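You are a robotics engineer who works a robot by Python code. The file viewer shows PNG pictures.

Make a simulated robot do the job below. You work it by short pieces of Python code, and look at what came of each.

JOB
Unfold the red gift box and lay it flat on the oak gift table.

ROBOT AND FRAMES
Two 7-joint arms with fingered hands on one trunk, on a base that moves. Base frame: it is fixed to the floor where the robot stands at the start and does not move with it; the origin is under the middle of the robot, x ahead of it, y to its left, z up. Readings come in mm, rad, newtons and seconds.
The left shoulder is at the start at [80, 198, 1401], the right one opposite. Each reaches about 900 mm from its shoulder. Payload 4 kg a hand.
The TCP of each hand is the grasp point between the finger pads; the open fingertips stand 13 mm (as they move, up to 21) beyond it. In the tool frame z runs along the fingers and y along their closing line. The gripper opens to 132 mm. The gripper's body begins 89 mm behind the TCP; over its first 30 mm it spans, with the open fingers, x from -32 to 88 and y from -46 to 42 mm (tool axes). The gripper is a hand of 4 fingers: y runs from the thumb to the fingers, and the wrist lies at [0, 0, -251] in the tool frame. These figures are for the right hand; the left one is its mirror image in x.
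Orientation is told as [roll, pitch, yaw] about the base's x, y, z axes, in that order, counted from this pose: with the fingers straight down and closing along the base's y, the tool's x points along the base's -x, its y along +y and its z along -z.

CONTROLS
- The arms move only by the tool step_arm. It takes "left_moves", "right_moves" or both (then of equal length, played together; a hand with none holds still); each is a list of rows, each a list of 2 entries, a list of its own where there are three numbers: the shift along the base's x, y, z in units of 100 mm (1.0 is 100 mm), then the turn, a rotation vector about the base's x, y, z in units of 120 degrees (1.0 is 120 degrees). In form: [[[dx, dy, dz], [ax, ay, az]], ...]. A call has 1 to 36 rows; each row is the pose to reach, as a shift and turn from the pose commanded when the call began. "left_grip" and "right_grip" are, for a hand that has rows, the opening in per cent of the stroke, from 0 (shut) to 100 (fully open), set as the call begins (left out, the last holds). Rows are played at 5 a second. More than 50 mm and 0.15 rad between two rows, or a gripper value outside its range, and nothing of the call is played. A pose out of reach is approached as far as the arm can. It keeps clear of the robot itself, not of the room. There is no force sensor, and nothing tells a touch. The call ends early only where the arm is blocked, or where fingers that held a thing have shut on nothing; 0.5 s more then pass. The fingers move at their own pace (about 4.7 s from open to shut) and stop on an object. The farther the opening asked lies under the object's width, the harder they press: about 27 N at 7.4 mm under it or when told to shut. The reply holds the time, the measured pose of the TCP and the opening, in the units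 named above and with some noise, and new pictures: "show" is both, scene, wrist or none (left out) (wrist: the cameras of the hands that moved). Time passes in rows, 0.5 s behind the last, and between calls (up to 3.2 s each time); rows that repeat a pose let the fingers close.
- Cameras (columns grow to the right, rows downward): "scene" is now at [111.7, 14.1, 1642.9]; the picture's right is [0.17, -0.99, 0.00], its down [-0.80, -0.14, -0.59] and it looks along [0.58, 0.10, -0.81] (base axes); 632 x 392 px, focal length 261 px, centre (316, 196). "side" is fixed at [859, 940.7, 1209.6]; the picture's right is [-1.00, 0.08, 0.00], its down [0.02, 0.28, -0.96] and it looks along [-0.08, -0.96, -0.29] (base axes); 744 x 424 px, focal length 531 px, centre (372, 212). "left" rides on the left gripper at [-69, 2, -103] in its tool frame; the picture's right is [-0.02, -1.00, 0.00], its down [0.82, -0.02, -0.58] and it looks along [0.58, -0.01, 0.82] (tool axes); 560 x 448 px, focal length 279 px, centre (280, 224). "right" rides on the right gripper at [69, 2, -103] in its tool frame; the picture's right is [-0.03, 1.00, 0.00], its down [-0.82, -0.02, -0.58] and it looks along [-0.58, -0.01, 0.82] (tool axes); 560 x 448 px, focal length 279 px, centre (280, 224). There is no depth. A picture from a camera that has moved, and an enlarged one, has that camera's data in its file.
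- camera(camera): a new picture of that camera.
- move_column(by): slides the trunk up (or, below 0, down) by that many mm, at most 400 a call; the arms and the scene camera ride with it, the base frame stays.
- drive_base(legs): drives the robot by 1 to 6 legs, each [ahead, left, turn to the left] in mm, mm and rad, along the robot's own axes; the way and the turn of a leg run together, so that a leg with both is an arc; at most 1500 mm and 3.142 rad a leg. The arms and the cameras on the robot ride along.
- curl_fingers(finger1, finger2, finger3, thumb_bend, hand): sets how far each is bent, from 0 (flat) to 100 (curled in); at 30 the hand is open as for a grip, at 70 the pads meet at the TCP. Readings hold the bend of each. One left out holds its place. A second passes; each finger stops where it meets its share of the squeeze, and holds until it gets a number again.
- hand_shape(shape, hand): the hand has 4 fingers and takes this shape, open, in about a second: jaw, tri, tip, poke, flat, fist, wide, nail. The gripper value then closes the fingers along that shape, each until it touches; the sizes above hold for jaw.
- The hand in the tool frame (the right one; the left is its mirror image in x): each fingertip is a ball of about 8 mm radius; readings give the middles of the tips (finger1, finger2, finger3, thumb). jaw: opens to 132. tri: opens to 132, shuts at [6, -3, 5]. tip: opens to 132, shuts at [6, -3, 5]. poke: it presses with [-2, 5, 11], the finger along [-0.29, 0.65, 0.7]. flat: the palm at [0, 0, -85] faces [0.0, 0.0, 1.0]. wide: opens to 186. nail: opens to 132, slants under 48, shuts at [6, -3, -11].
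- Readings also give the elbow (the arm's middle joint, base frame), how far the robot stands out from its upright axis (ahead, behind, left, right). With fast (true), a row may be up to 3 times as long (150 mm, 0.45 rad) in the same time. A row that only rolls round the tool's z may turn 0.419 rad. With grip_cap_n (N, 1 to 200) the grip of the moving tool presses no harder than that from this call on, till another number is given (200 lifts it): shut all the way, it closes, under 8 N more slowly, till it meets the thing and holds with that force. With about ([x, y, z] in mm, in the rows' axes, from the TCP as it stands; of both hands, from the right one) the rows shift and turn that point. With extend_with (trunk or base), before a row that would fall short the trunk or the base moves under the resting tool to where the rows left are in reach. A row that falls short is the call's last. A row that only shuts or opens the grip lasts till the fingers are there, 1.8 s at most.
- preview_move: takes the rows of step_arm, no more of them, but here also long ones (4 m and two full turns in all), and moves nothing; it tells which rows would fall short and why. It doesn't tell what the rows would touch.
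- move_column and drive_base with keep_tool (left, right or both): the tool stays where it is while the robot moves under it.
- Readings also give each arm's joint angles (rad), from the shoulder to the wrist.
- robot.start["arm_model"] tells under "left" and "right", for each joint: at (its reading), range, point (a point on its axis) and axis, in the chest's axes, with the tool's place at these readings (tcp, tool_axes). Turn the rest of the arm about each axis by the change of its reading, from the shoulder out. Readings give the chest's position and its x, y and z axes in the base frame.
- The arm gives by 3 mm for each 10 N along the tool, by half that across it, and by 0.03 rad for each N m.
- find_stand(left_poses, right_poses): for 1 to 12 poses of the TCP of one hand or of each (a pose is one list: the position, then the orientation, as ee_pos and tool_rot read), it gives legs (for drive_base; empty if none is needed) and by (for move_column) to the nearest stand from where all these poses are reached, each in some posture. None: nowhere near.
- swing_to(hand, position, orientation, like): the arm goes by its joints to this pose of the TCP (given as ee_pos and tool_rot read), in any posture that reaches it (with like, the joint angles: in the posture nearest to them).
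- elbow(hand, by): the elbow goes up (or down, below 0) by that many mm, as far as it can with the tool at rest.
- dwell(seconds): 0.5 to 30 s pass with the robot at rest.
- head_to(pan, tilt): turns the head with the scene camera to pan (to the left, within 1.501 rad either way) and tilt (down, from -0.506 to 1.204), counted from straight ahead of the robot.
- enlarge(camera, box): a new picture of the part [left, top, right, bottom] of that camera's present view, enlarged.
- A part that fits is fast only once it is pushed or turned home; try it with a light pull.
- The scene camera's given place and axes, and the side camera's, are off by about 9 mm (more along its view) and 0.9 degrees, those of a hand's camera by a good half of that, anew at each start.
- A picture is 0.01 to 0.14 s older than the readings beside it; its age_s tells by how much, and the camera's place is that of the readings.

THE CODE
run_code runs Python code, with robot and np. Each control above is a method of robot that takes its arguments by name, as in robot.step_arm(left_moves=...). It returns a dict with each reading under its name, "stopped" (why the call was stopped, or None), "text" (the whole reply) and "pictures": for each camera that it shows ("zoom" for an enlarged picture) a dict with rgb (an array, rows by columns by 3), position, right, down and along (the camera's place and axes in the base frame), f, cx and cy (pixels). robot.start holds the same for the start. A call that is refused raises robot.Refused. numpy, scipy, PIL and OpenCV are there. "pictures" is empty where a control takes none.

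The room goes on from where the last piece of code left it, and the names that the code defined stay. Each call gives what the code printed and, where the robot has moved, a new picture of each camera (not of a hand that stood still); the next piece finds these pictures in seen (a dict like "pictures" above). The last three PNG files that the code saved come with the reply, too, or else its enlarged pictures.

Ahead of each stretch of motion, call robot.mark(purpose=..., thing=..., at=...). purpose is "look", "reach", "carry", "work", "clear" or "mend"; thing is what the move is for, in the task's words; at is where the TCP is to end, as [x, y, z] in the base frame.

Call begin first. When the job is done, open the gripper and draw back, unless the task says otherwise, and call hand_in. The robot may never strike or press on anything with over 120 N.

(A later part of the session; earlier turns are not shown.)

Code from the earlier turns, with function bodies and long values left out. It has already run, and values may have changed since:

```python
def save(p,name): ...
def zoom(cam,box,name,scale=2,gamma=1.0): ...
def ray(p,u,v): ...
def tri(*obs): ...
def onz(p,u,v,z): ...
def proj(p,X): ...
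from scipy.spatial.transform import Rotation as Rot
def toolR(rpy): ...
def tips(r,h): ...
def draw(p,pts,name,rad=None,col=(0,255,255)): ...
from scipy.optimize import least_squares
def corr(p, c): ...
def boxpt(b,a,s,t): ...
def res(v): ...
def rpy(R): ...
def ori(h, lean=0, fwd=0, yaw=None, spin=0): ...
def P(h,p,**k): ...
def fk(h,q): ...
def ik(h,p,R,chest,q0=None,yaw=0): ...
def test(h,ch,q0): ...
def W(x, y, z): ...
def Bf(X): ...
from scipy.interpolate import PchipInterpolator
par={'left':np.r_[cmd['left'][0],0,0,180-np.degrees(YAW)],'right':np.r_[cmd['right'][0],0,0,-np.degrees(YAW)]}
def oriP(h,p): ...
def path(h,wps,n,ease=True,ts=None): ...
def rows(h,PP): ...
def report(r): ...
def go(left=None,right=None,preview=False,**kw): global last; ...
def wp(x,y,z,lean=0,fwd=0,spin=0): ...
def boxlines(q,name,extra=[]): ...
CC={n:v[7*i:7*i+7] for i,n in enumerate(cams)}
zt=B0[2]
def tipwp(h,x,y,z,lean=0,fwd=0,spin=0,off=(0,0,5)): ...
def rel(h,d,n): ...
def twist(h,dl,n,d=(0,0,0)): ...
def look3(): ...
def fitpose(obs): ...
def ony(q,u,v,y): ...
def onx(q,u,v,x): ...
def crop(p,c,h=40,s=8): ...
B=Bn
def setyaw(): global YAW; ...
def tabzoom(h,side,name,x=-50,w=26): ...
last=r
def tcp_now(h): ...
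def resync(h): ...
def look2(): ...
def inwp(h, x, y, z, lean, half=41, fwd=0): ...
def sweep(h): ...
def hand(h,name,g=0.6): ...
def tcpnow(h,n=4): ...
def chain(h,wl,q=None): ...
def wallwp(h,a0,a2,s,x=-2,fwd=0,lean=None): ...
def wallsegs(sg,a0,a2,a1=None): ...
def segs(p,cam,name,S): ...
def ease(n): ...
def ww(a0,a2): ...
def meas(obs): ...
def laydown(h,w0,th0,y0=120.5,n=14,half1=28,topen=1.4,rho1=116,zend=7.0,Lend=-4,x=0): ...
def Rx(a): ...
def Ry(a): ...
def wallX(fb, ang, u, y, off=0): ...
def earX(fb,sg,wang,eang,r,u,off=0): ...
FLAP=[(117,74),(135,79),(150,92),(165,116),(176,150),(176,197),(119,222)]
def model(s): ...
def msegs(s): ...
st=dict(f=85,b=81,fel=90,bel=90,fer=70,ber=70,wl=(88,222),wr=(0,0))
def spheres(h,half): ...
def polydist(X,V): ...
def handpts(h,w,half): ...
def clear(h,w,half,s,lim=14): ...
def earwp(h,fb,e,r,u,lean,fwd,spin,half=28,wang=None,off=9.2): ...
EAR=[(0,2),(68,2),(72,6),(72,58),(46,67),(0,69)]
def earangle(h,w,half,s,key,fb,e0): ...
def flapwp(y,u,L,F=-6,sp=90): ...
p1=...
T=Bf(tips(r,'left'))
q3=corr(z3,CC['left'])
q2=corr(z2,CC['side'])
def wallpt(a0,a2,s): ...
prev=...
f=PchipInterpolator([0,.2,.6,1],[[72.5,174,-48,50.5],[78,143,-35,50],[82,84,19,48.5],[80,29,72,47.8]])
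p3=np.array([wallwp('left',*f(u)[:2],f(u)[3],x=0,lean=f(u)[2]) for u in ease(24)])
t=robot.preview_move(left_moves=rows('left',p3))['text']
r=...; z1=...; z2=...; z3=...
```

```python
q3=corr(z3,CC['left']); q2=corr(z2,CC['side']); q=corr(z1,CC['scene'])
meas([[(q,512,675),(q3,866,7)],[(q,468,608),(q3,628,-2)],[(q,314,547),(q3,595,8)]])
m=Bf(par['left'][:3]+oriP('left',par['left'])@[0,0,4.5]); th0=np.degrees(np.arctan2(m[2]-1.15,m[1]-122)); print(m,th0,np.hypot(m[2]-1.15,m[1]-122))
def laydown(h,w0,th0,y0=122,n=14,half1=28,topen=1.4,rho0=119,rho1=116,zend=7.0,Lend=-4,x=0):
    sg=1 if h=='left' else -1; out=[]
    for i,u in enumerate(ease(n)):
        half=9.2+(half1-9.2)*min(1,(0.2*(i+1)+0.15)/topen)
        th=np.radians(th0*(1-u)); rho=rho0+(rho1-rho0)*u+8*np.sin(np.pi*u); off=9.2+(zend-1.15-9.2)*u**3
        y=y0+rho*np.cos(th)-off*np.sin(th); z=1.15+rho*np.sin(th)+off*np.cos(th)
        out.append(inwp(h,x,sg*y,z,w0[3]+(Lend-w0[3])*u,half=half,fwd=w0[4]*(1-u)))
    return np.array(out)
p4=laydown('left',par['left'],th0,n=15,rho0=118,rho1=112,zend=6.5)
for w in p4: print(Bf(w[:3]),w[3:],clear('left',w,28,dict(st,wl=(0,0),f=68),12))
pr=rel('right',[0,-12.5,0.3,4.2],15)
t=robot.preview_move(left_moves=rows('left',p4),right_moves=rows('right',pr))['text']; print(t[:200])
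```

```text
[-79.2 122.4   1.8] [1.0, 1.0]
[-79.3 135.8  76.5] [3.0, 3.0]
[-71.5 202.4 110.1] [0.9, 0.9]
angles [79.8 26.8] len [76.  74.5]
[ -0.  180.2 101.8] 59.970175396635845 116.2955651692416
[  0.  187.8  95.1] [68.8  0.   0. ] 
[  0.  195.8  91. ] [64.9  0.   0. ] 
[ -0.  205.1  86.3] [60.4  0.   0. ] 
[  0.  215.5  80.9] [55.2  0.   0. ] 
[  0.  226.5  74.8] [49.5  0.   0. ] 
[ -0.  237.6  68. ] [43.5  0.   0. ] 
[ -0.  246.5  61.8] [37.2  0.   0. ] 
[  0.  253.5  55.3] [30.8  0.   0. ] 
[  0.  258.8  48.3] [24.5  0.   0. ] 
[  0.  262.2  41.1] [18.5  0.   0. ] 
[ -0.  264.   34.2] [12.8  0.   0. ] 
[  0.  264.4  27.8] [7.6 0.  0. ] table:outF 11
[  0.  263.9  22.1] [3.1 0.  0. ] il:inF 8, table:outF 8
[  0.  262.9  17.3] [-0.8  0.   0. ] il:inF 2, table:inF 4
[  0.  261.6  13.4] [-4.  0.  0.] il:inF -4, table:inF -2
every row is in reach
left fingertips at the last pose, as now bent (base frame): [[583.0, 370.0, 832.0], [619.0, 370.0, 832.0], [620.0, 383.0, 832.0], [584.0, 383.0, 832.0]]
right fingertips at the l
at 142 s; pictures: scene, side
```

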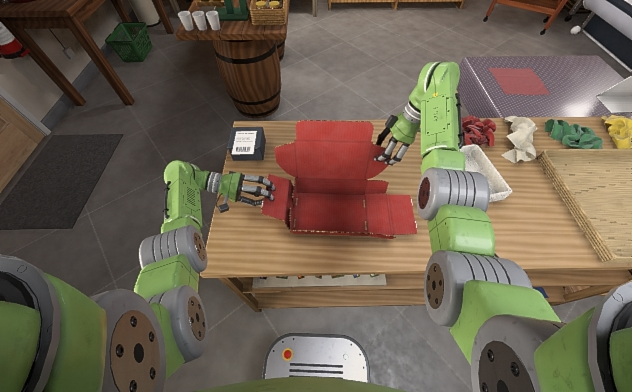

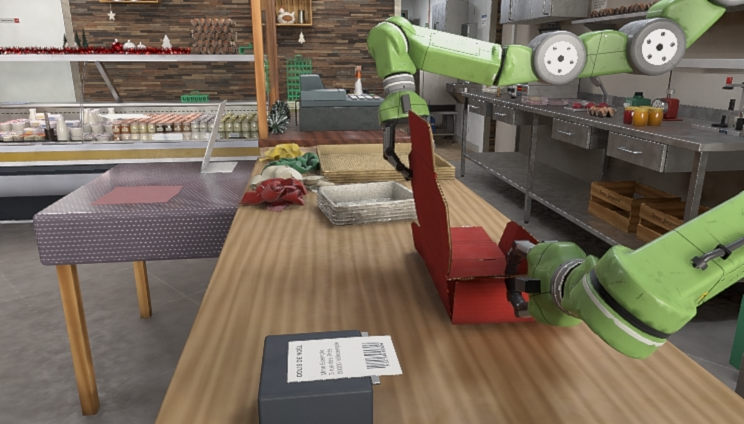

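```python
pr0=par['right'].copy()
pr=np.r_[np.repeat(pr0[None],5,0),rel('right',[0,-12.5,0.3,4.2],10)]
robot.mark(purpose='work',thing='left side wall of the red gift box (lay it flat)',at=[float(v) for v in p4[-1][:3]])
r=go(p4,pr,left_grip=30)
z1=zoom('scene',[240,130,420,250],'a.png',2,0.7); z2=zoom('side',[390,200,630,370],'b.png',2,0.6); z3=hand('left','c.png')
```

```text
stopped: None t 145.2
left box [  2.3 262.4  16.9] err [2.3 0.8 3.5] roterr(deg) [-0.3 -0.5 -0.1] open 39.7 bend [58.0, 59.0, 58.0, 58.0]
   tips [[-15.5, 235.8, 11.1], [20.6, 235.7, 10.7], [20.3, 289.6, 13.7], [-15.9, 290.5, 13.6]]
right box [ 104.7 -163.   172.2] err [-1.2 -1.4  0.6] roterr(deg) [-0.9  0.3 -0.3] open 0.0 bend [71.0, 71.0, 70.0, 70.0]
   tips [[97.3, -178.5, 161.4], [98.7, -144.9, 174.6], [112.1, -144.0, 175.4], [109.4, -177.5, 159.9]]
at 145 s; pictures: scene, right, left, side, a.png, b.png, c.png
```

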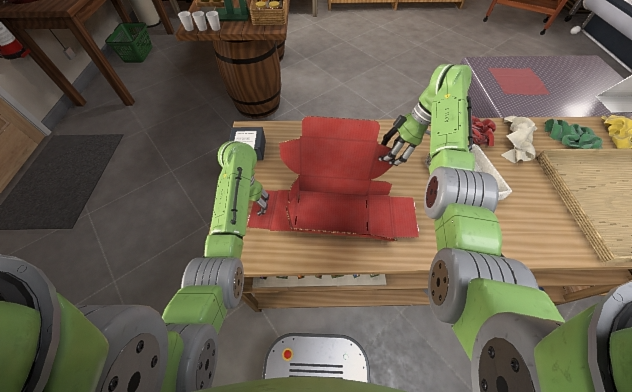

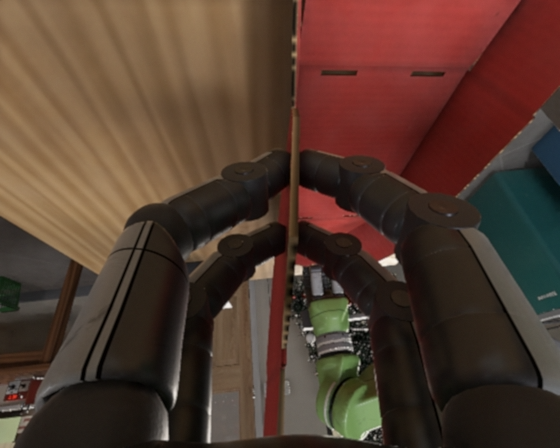

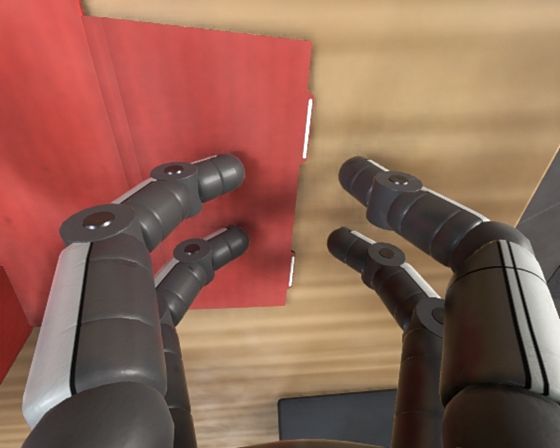

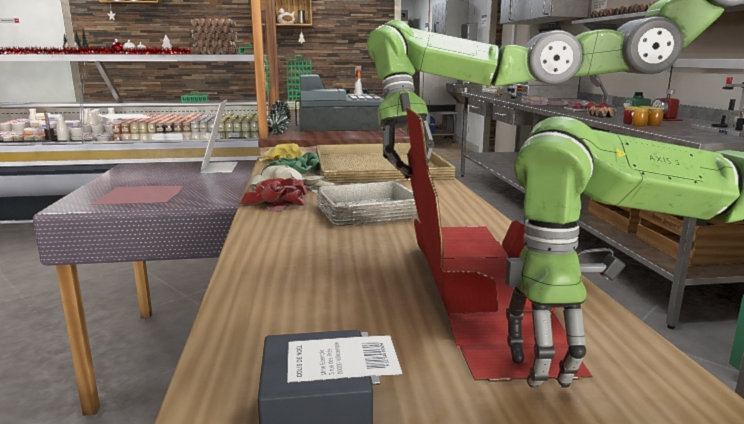

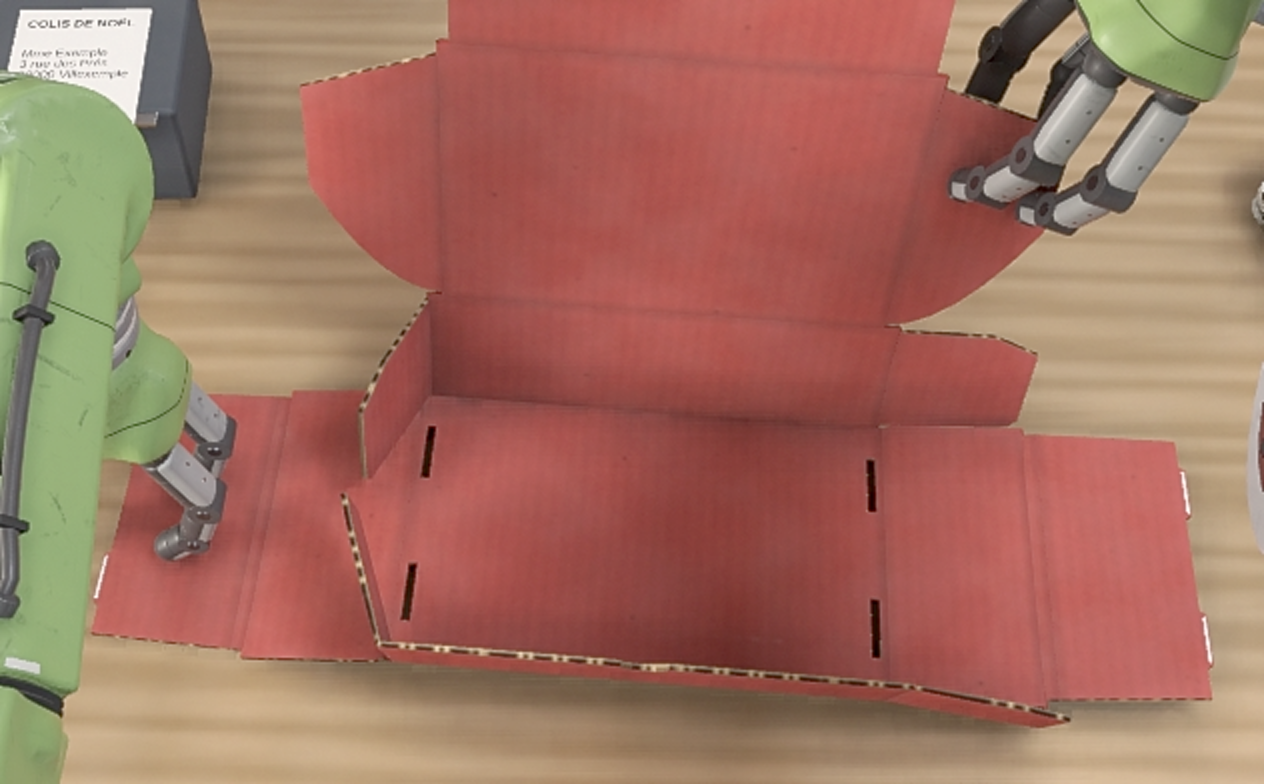

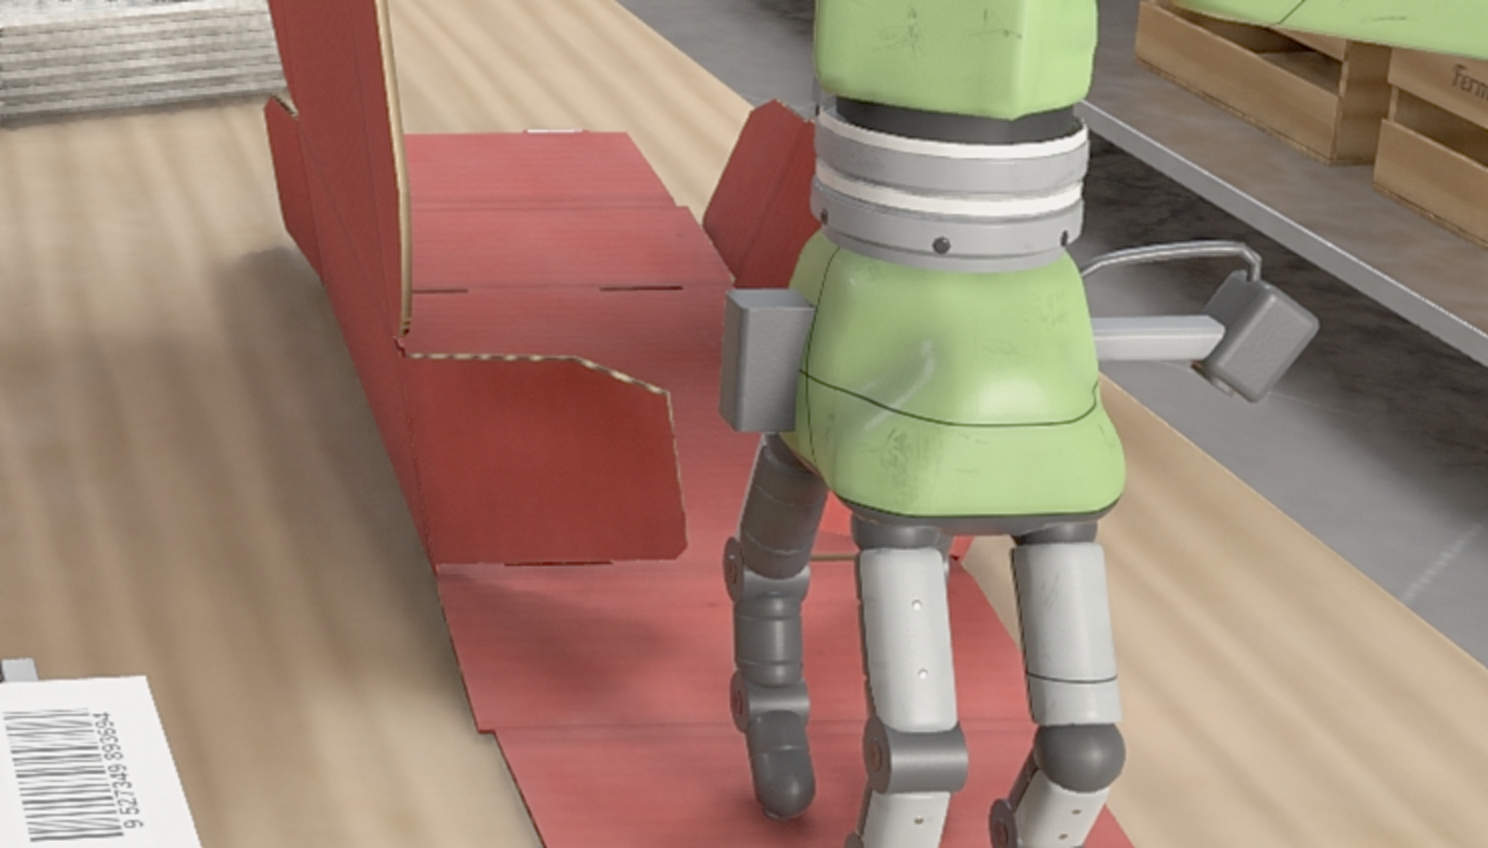

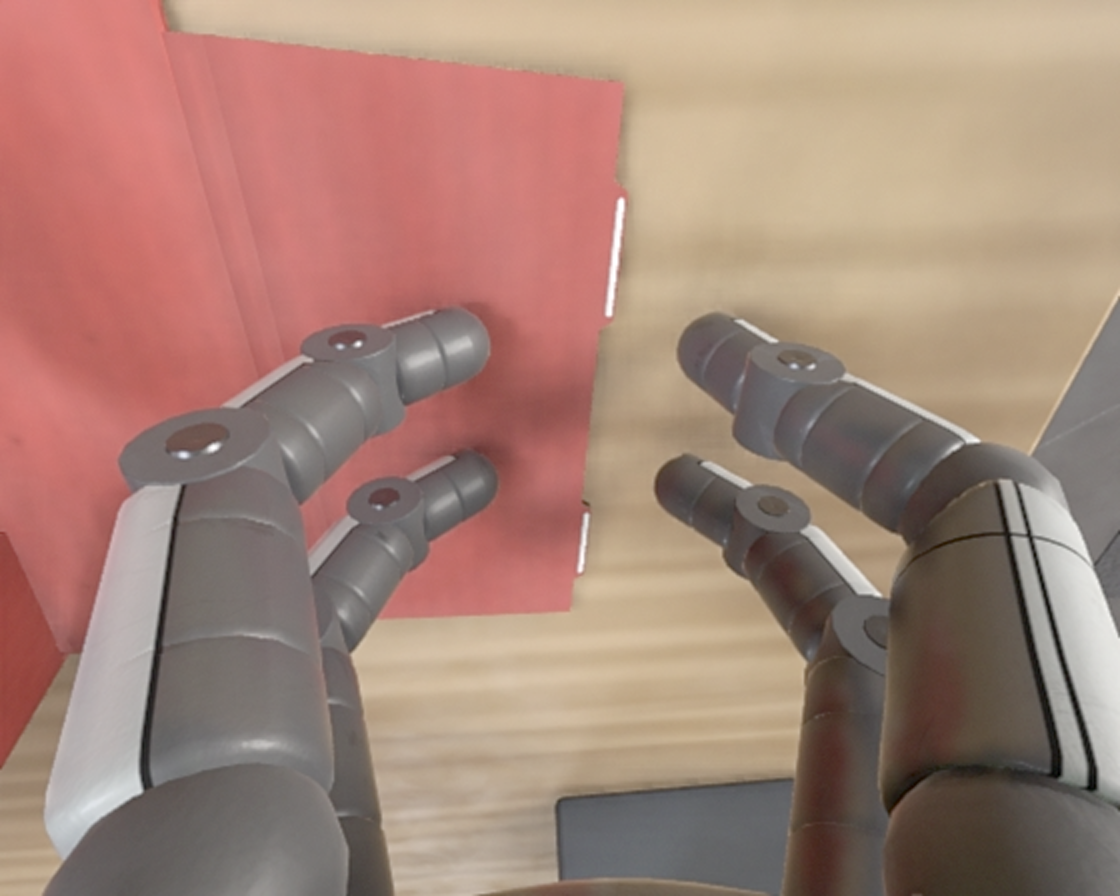

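```python
q3=corr(z3,CC['left']); q2=corr(z2,CC['side']); q=corr(z1,CC['scene'])
for nm,o in[('BL floor',[(q,429,396),(q2,437,567),(q3,72,653)]),('L outer far',[(q,293,391),(q2,477,731)]),('FL floor',[(q,393,659),(q2,960,561)]),('back ear kink',[(q,377,372),(q2,578,358)]),('back ear tip',[(q,361,412),(q2,668,394)]),('FR floor',[(q,893,701),(q2,734,285)]),('R tip',[(q,1212,699),(q2,626,132)]),('fer tip',[(q,1070,719),(q2,752,110)]),('L outer near',[(q,240,650),(q3,167,33)]),('L tip near',[(q,92,634),(q3,623,83)])]:
    X,e=tri(*o); print(nm,Bf(X),e)
for nm,uv,y in[('front TL',(380,644),120),('front TR',(915,686),-122)]:
    print(nm,[Bf(onz(q,*uv,zt+z)) for z in(65,75,85)])
print([Bf(onz(q,344,494,zt+z)) for z in(80,90,100)])
```

```text
BL floor [ 82.9 112.    9.5] [1.3, 2.0, 1.9]
L outer far [ 87.7 187.3   0.8] [0.1, 0.1]
FL floor [-75.4 116.1  10. ] [0.3, 0.3]
back ear kink [ 47.  128.8  83.2] [2.4, 2.4]
back ear tip [ 24.8 136.2  76.3] [0.1, 0.1]
FR floor [ -84.5 -128.2    4.5] [0.5, 0.5]
R tip [ -83.  -277.4   19. ] [1.1, 1.1]
fer tip [-111.5 -198.1   53.2] [1.2, 1.2]
L outer near [-68.6 193.8   0. ] [0.8, 0.8]
L tip near [-62.3 270.3  -2.7] [0.2, 0.2]
front TL [array([-94.6, 116.1,  65. ]), array([-99.4, 114.8,  75. ]), array([-104.3,  113.4,   85. ])]
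front TR [array([-105. , -126.3,   65. ]), array([-109.7, -124.1,   75. ]), array([-114.4, -122. ,   85. ])]
[array([-24.5, 138.8,  80. ]), array([-30.4, 137.1,  90. ]), array([-36.4, 135.4, 100. ])]
at 145 s; pictures: none, as the robot has not moved
```

```python
wr=pr0.copy(); wr[:3]+=W(0,7,-1.5)-W(0,0,0); wr[3]-=3.5
pr=path('right',[wr],10)
wpre=wp(-62,137,112,0,10,18)
pl=path('left',[wp(-5,245,70,-2,2,3),wp(-35,185,118,0,7,11),wpre],10,ts=[.3,.68,1])
for w in pl: print(Bf(w[:3]),w[3:],clear('left',w,24,dict(st,wl=(7,-5),f=72,fel=70,bel=70),20))
t=robot.preview_move(left_moves=rows('left',pl),right_moves=rows('right',pr))['text']; print(t[:100])
if t.startswith('every'):
    robot.mark(purpose='reach',thing='left front ear of the red gift box',at=[float(v) for v in W(-52,135,62)])
    r=go(pl,pr,left_grip=16)
    z1=zoom('scene',[240,130,420,250],'a.png',2,0.7); z2=zoom('side',[390,200,650,390],'b.png',2,0.6); z3=hand('left','c.png')
```

```text
[ -0.3 260.   27.4] [-3.5  0.3  0.4] il:inF 5, table:inF 13
[ -1.5 255.7  44.7] [-2.9  0.8  1.2] 
[ -3.9 248.3  63.3] [-2.3  1.6  2.4] 
[ -8.4 236.8  82.3] [-1.5  2.8  4.2] 
[-18.3 216.7 102.7] [-0.7  4.5  6.8] 
[-30.2 194.1 116.3] [-0.1  6.3  9.8] 
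[-40.1 175.5 118. ] [ 0.   7.7 12.3] 
[-48.9 159.7 117.1] [ 0.   8.7 14.6] 
[-56.3 146.7 115. ] [ 0.   9.5 16.5] 
[-62. 137. 112.] [ 0. 10. 18.] 
every row is in reach
left fingertips at the last pose, as now bent (base frame): [[529.0, 220.0, 92
stopped: None t 148.4
left box [-60.8 134.7 112.6] err [ 1.2 -2.4  0.6] roterr(deg) [ 0.  -0.1 -0.3] open 21.0 bend [64.0, 64.0, 64.0, 64.0]
   tips [[-71.1, 111.5, 105.7], [-37.3, 122.4, 111.4], [-48.5, 157.0, 110.0], [-83.1, 147.7, 103.1]]
right box [ 104.  -142.7  169.8] err [-1.8 -0.5  0. ] roterr(deg) [ 0.6 -0.  -0.1] open 0.0 bend [71.0, 71.0, 71.0, 70.0]
   tips [[96.8, -159.2, 160.7], [98.0, -124.4, 170.2], [110.5, -123.7, 170.6], [110.4, -157.4, 158.6]]
at 148 s; pictures: scene, right, left, side, a.png, b.png, c.png
```

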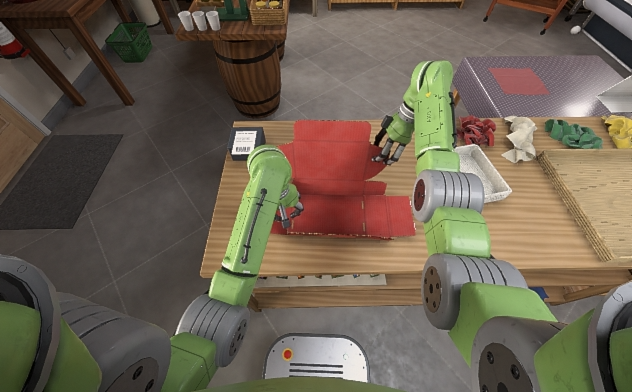

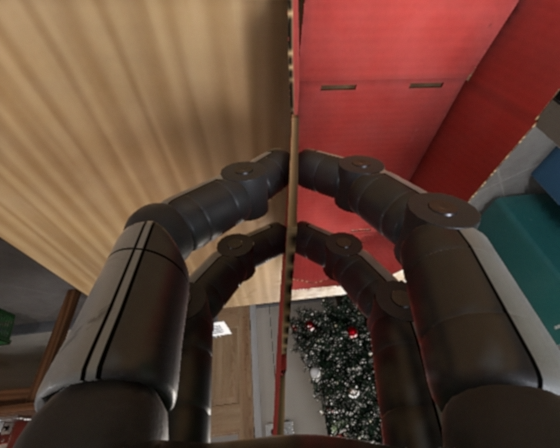

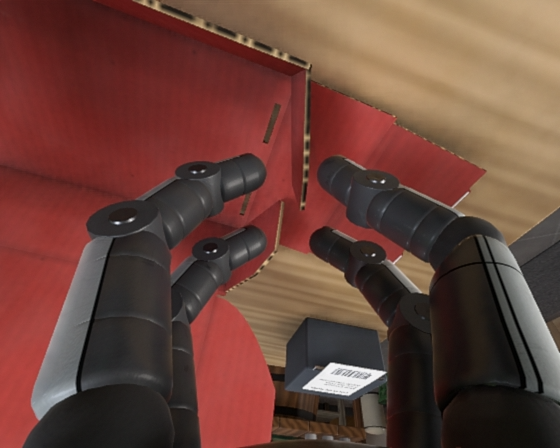

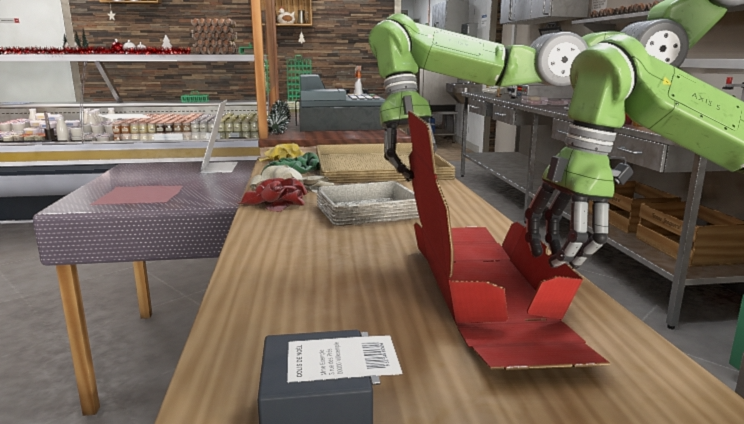

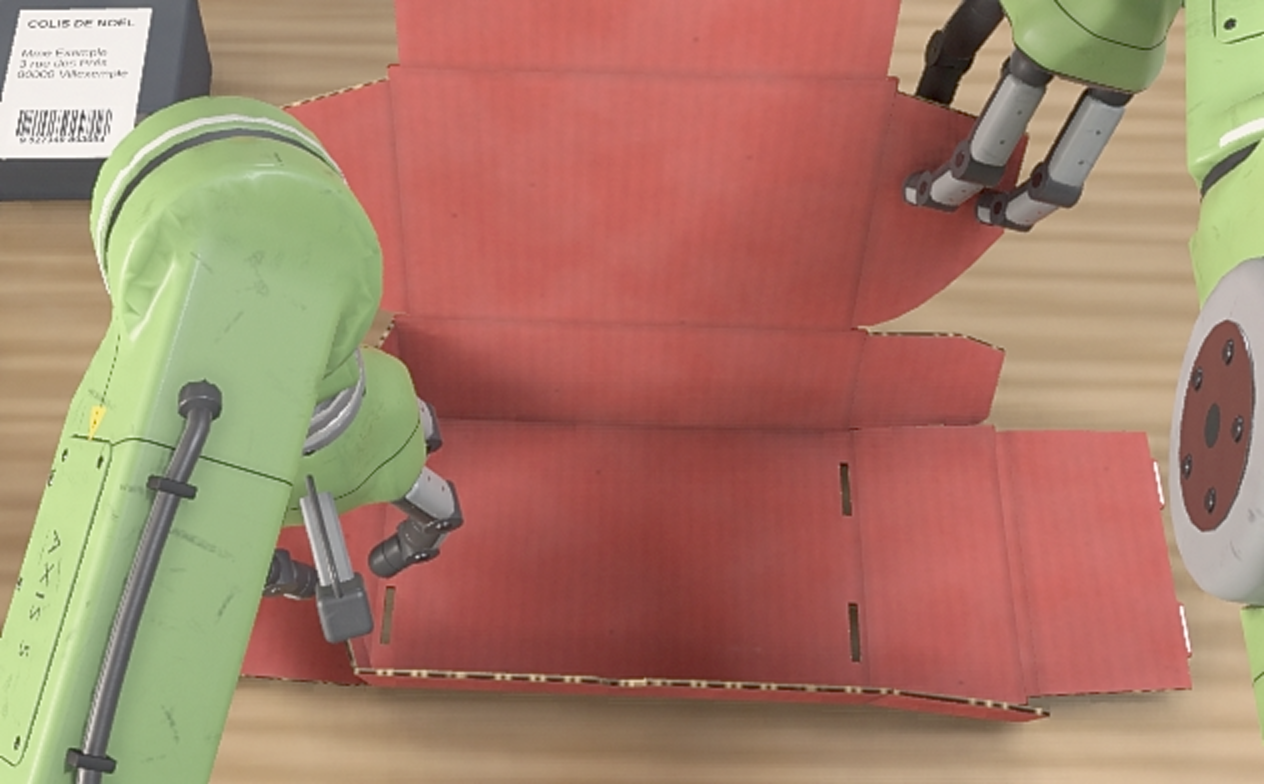

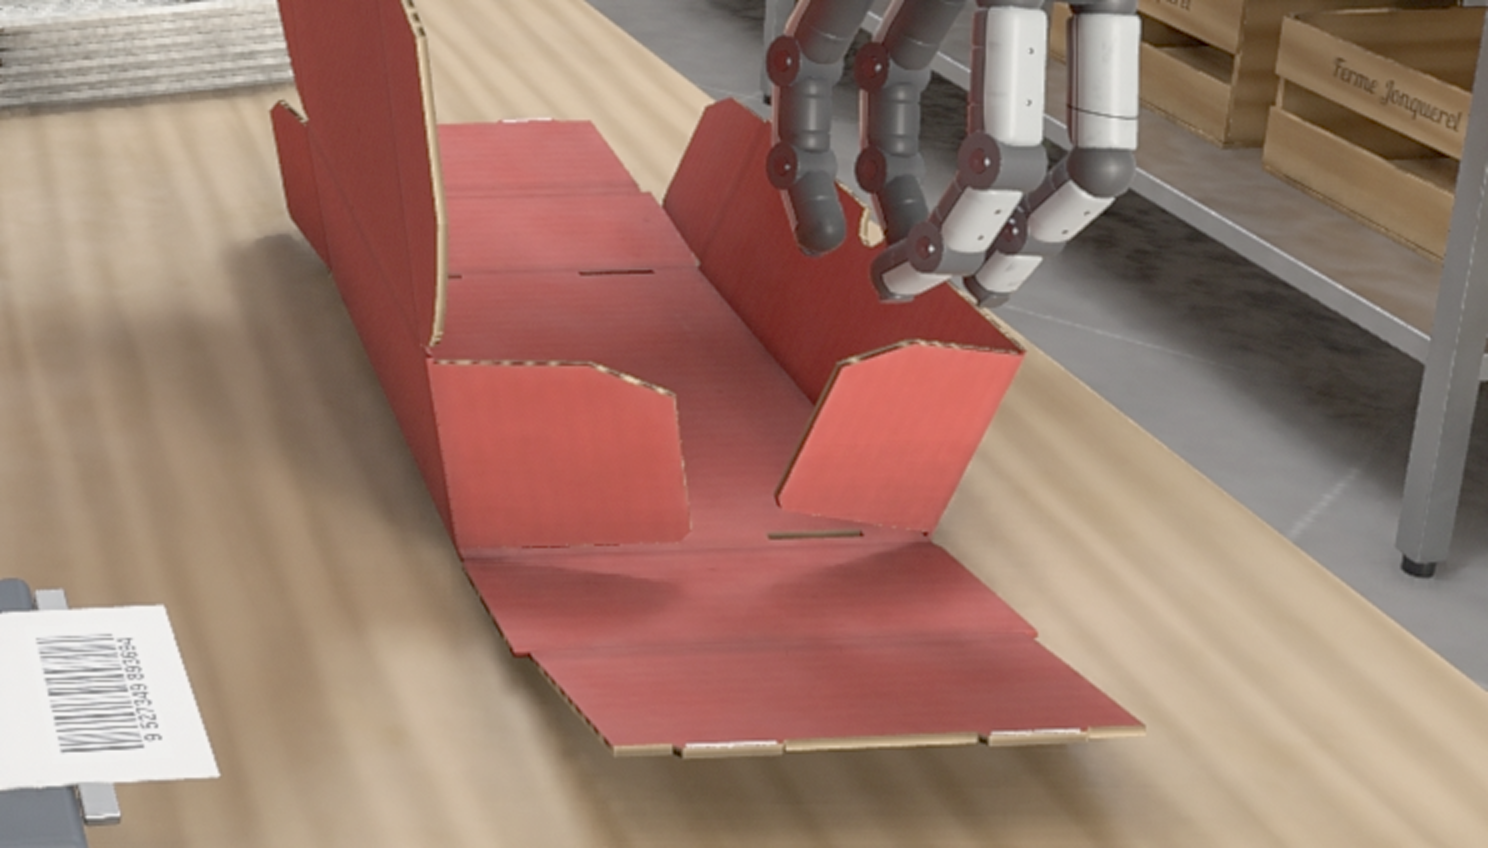

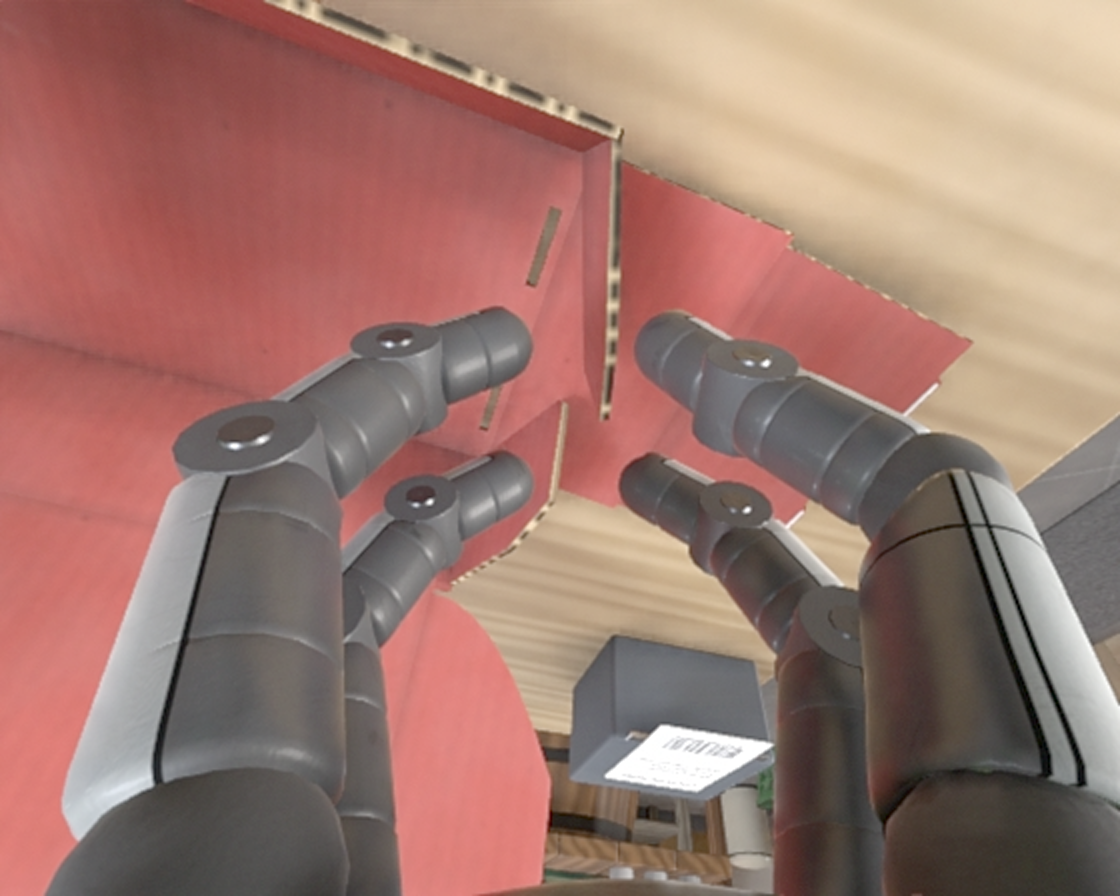

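```python
def model(s):
    P={}
    P['floor']=[(-79,-122,1.15),(79,-122,1.15),(79,122,1.15),(-79,122,1.15)]
    P['front']=[wallX(-1,s['f'],u,y) for u,y in[(0,-120),(72,-120),(72,120),(0,120)]]
    P['back']=[wallX(1,s['b'],u,y) for u,y in[(0,-120),(290,-112),(290,112),(0,120)]]
    for sg,n in((1,'l'),(-1,'r')):
        P['fe'+n]=[earX(-1,sg,s['f'],s['fe'+n],r,u) for r,u in EAR]
        P['be'+n]=[earX(1,sg,s['b'],s['be'+n],r,u) for r,u in EAR]
        P['flap'+n]=[wallX(1,s['b'],u,sg*y) for y,u in FLAP]
        a0,a2=s['w'+n]; C=[np.array([122,1.5])]
        for L,a in zip((71.5,6.3,71),(a0,(a0+a2)/2,a2)): C.append(C[-1]+L*np.array([np.cos(np.radians(a)),np.sin(np.radians(a))]))
        for i,(k,w0,w1) in enumerate((('o',80,80),('s',75.5,75.5),('i',75.5,73.7))):
            P[k+n]=[(-w0,sg*C[i][0],C[i][1]),(w0,sg*C[i][0],C[i][1]),(w1,sg*C[i+1][0],C[i+1][1]),(-w1,sg*C[i+1][0],C[i+1][1])]
    return {k:np.array(v,float) for k,v in P.items()}
def fitall(obs,keys,pose=True):
    def mk(x):
        s=dict(st); i=3
        for k in keys:
            if k[0]=='w': s[k]=(x[i],x[i+1]); i+=2
            else: s[k]=x[i]; i+=1
        return s
    def f(x):
        M=model(mk(x)); c,s_=np.cos(x[2]),np.sin(x[2]); out=[]
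        for n,p,key,uv in obs:
            X=M[key[0]][key[1]] if isinstance(key[0],str) else key
            q=corr(p,CC[n]); Xw=np.array([x[0]+c*X[0]-s_*X[1],x[1]+s_*X[0]+c*X[1],zt+X[2]]); d=(Xw-q['position'])@q['along']
            out+=list((proj(q,Xw)-uv)*d/q['f'])
        return out
    x0=np.r_[B[[0,1,3]],np.hstack([st[k] for k in keys])]
    s=least_squares(f,x0,loss='soft_l1'); st.update(mk(s.x)); B[[0,1,3]]=s.x[:3]; setyaw()
    print('pose',s.x[:2],np.degrees(s.x[2]).round(2),{k:np.round(st[k],1).tolist() for k in keys},'\nres',np.round(s.fun,1))
st.update(f=72,fel=72,bel=72,wl=(8,5))
S=lambda k,uv:('side',z2,k,uv); C_=lambda k,uv:('scene',z1,k,uv); Lh=lambda k,uv:('left',z3,k,uv); Rh=lambda k,uv:('right',z4,k,uv)
fitall([S(('ol',1),(462,562)),S(('ol',2),(512,655)),S(('ol',3),(1038,634)),S(('il',2),(613,750)),S(('il',3),(1145,730)),S(('fel',5),(1022,353)),S(('fel',3),(838,365)),S(('bel',3),(674,395)),S(('bel',5),(432,362)),S(('ir',3),(588,121)),S(('or',3),(649,193)),S(('fer',3),(707,108)),S(('ber',3),(273,109)),S(('flapl',5),(421,33)),
 Lh(('ol',3),(792,232)),Lh(('il',3),(971,341)),Lh(('fel',3),(605,418)),Lh(('fel',5),(618,134)),Lh(('bel',3),(555,503)),Lh(('ol',2),(616,508)),
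 C_(('ir',3),(1192,689)),C_(('ir',2),(1146,433)),C_(('or',2),(995,425)),C_(('front',2),(356,671)),C_(('front',1),(897,692)),C_(('fer',3),(1048,714)),C_(('ber',3),(1004,349)),C_(('flapr',5),(1028,133))],['f','b','fel','bel','fer','ber','wl','wr'])
print({k:v[:,2].max().round(1) for k,v in model(st).items()})
```

```text
pose [590.2 118.3] -0.83 {'f': 70.6, 'b': 80.1, 'fel': 69.9, 'bel': 67.3, 'fer': -4.8, 'ber': -6.6, 'wl': [5.1, 11.0], 'wr': [8.4, 7.2]} 
res [ 0.  -2.   1.2 -1.2 -1.1 -0.7 -0.5 -0.2 -0.2 -0.5 -1.2  1.   3.5 -2.2 -1.6 -0.7  1.6  0.8  4.2  0.7  2.7  0.3  3.  -0.9  0.5  0.1  0.   0.7 -2.2 -1.6 -0.5 -2.9 -0.2
 -0.8 -1.  -0.6 -0.3  3.  -3.4 -2.  -2.9 -0.9 -3.3 -2.1 -4.1 -0.4  0.  -1.  -2.4 -1.1 -1.  -1.  -1.9 -0.3  0.9  2.8]
{'floor': np.float64(1.2), 'front': np.float64(69.0), 'back': np.float64(286.9), 'fel': np.float64(78.7), 'bel': np.float64(74.4), 'flapl': np.float64(219.9), 'ol': np.float64(7.9), 'sl': np.float64(8.7), 'il': np.float64(22.3), 'fer': np.float64(66.2), 'ber': np.float64(69.1), 'flapr': np.float64(219.9), 'or': np.float64(12.0), 'sr': np.float64(12.8), 'ir': np.float64(21.7)}
at 148 s; pictures: none, as the robot has not moved
```

```python
q3=corr(z3,CC['left']); q2=corr(z2,CC['side']); M=model(st)
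for k,o in[(('fel',5),[(q2,1022,353),(q3,618,134)]),(('fel',3),[(q2,838,365),(q3,605,418)]),(('bel',3),[(q2,674,395),(q3,555,503)]),(('il',3),[(q2,1145,730),(q3,971,341)]),(('ol',3),[(q2,1038,634),(q3,792,232)])]:
    X,e=tri(*o); print(k,Bf(X),e,M[k[0]][k[1]])
def fewp(wang,e,r=42,u=45,dfw=0): return tipwp('left',*earX(-1,1,wang,e,r,u),0,90-wang+dfw,90-e,off=(0,0,4.5))
p5=path('left',[fewp(70.6,70,u=72,dfw=-3),fewp(70.6,70)],6,ts=[.5,1])
for w in p5: print(Bf(w[:3]),w[3:],clear('left',w,18.5,st,14))
f=PchipInterpolator([0,.6,1],[[70.6,70],[83,17],[84,-18]])
p6=np.array([fewp(*f(u)) for u in ease(15)]); prev=p5[-1]
for w,u in zip(p6,ease(15)): print(Bf(w[:3]),w[3:],round(np.linalg.norm(Rot.from_matrix(oriP('left',w)@oriP('left',prev).T).as_rotvec()),3),clear('left',w,9.2,dict(st,f=f(u)[0],fel=f(u)[1]),14)); prev=w
t=robot.preview_move(left_moves=rows('left',np.r_[p5,p6]))['text']; print(t[:200])
```

```text
('fel', 5) [-102.3  121.    67.8] [0.2, 0.2] [-102.   120.    66.2]
('fel', 3) [-31.2 145.9  76.2] [0.6, 0.6] [-34.5 144.8  78.3]
('bel', 3) [ 21.2 146.9  68.2] [0.4, 0.4] [ 23.5 147.8  69.7]
('il', 3) [-72.  271.5  23.4] [0.5, 0.5] [-73.7 269.2  22.3]
('ol', 3) [-79.7 195.8   8.7] [0.1, 0.1] [-80.  193.2   7.9]
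[-60.4 132.7 105.8] [ 0.  11.9 18.7] 
[-65.  133.8  96.9] [ 0.  14.3 19.6] fel:outF 13
[-67.  134.4  86.5] [ 0.  16.4 20. ] fel:inF 10
[-65.6 134.4  76.1] [ 0.  17.9 20. ] fel:inF 9
[-62.1 134.4  67.2] [ 0. 19. 20.] fel:inF 9
[-58.2 134.4  60.9] [ 0.  19.4 20. ] fel:outR 9
[-57.8 136.9  60.2] [ 0.  18.1 23.7] 0.068 fel:inR 0
[-57.6 139.9  59.1] [ 0.  16.6 28.2] 0.084 fel:inF 0
[-57.8 143.2  58. ] [ 0.  14.8 33.6] 0.098 fel:outF 0
[-58.6 146.8  56.7] [ 0.  13.  39.6] 0.11 fel:outF 0
[-60.1 150.3  55.4] [ 0.  11.2 46.2] 0.119 fel:outR 0
[-62.5 153.6  54.2] [ 0.   9.6 53.2] 0.126 fel:outR 0
[-65.7 156.6  53.1] [ 0.   8.3 60.5] 0.129 fel:outR 0
[-69.7 158.9  52.3] [ 0.   7.4 67.9] 0.13 fel:outR 0
[-74.3 160.6  51.6] [ 0.   6.9 75.2] 0.127 fel:outR 0
[-79.  161.6  51. ] [ 0.   6.6 82.1] 0.122 fel:inF 0
[-83.5 162.   50.5] [ 0.   6.3 88.7] 0.114 fel:inR 0
[-87.7 161.9  50. ] [ 0.   6.2 94.6] 0.104 fel:outF 0
[-91.4 161.4  49.6] [ 0.   6.1 99.9] 0.092 fel:outR 0
[-94.6 160.7  49.3] [  0.    6.  104.4] 0.078 fel:outF 0
[-97.1 159.9  49. ] [  0.   6. 108.] 0.063 fel:outR 0
every row is in reach
left fingertips at the last pose, as now bent (base frame): [[519.0, 268.0, 868.0], [509.0, 302.0, 867.0], [475.0, 292.0, 863.0], [484.0, 257.0, 864.0]]
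at 148 s; pictures: scene, side
```

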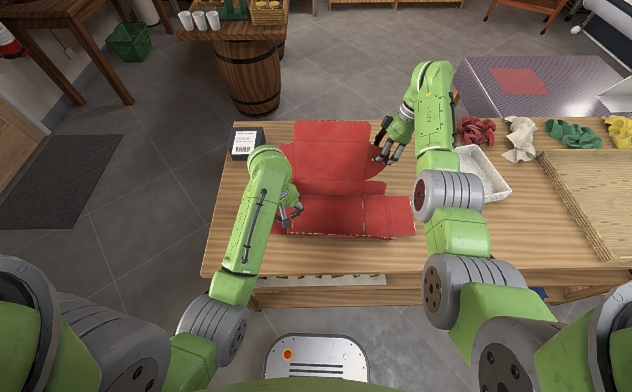

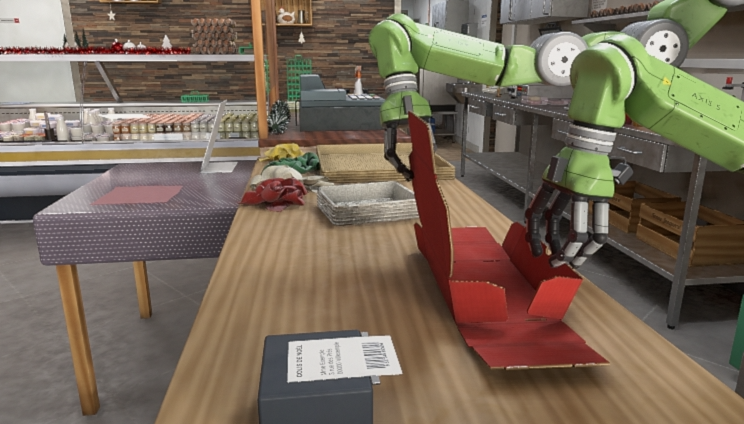

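```python
r=go(p5,None,left_grip=10)
r=go(p5[-1:],None,left_grip=0,grip_cap_n=14); za=hand('left','a.png')
f=PchipInterpolator([0,.6,1],[[70.6,70],[82,16],[84,-21]])
p6=np.array([fewp(*f(u)) for u in ease(15)])
robot.mark(purpose='work',thing='left front ear of the red gift box (unfold it)',at=[float(v) for v in p6[-1][:3]])
r=go(p6,None)
z1=zoom('scene',[240,130,420,250],'a.png',2,0.7); z2=zoom('side',[390,200,650,390],'b.png',2,0.6); z3=hand('left','c.png')
s_=dict(st,f=84,fel=-21)
segs(z1,'scene','a.png',msegs(s_)); segs(z2,'side','b.png',msegs(s_)); segs(z3,'left','c.png',msegs(s_))
```

```text
stopped: None t 150.1
left box [-58.6 134.3  59.9] err [-0.4 -0.  -1. ] roterr(deg) [ 0.  -0.2  0.1] open 13.5 bend [66.0, 66.0, 66.0, 66.0]
   tips [[-69.3, 114.8, 51.6], [-36.2, 127.9, 62.8], [-45.6, 154.2, 59.3], [-77.3, 141.9, 48.1]]
right box [ 109.9 -147.9  169.8] err [-1.9 -0.3  0. ] roterr(deg) [ 0.6 -0.  -0.1] open 0.0 bend [71.0, 71.0, 71.0, 70.0]
   tips [[102.6, -164.4, 160.7], [103.9, -129.6, 170.2], [116.4, -128.9, 170.6], [116.2, -162.6, 158.6]]
stopped: None t 151.8
left box [-57.4 132.8  61. ] err [ 0.8 -1.6  0.1] roterr(deg) [ 0.  -0.2  0. ] open 0.0 bend [71.0, 71.0, 71.0, 70.0]
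   tips [[-69.8, 120.0, 52.0], [-38.4, 132.6, 62.9], [-42.5, 144.3, 61.5], [-73.7, 133.0, 50.2]]
right box [ 109.9 -148.   170. ] err [-1.9 -0.4  0.2] roterr(deg) [ 0.6 -0.  -0.1] open 0.0 bend [71.0, 71.0, 71.0, 70.0]
   tips [[102.6, -164.5, 160.9], [103.9, -129.7, 170.4], [116.4, -129.0, 170.8], [115.5, -164.5, 158.9]]
stopped: None t 155.3
left box [-97.5 159.7  48.7] err [ 1.7  0.5 -0.1] roterr(deg) [-0.2 -0.   0. ] open 0.0 bend [71.0, 71.0, 71.0, 70.0]
   tips [[-84.0, 145.2, 45.9], [-97.1, 178.2, 44.1], [-109.8, 174.5, 42.8], [-96.8, 140.7, 44.1]]
right box [ 110.1 -147.7  169.4] err [-1.7 -0.1 -0.4] roterr(deg) [ 0.6 -0.  -0.1] open 0.0 bend [71.0, 71.0, 71.0, 70.0]
   tips [[102.8, -164.2, 160.3], [104.1, -129.4, 169.8], [116.6, -128.7, 170.2], [115.7, -164.2, 158.3]]
at 155 s; pictures: scene, left, side, a.png, b.png, c.png
```

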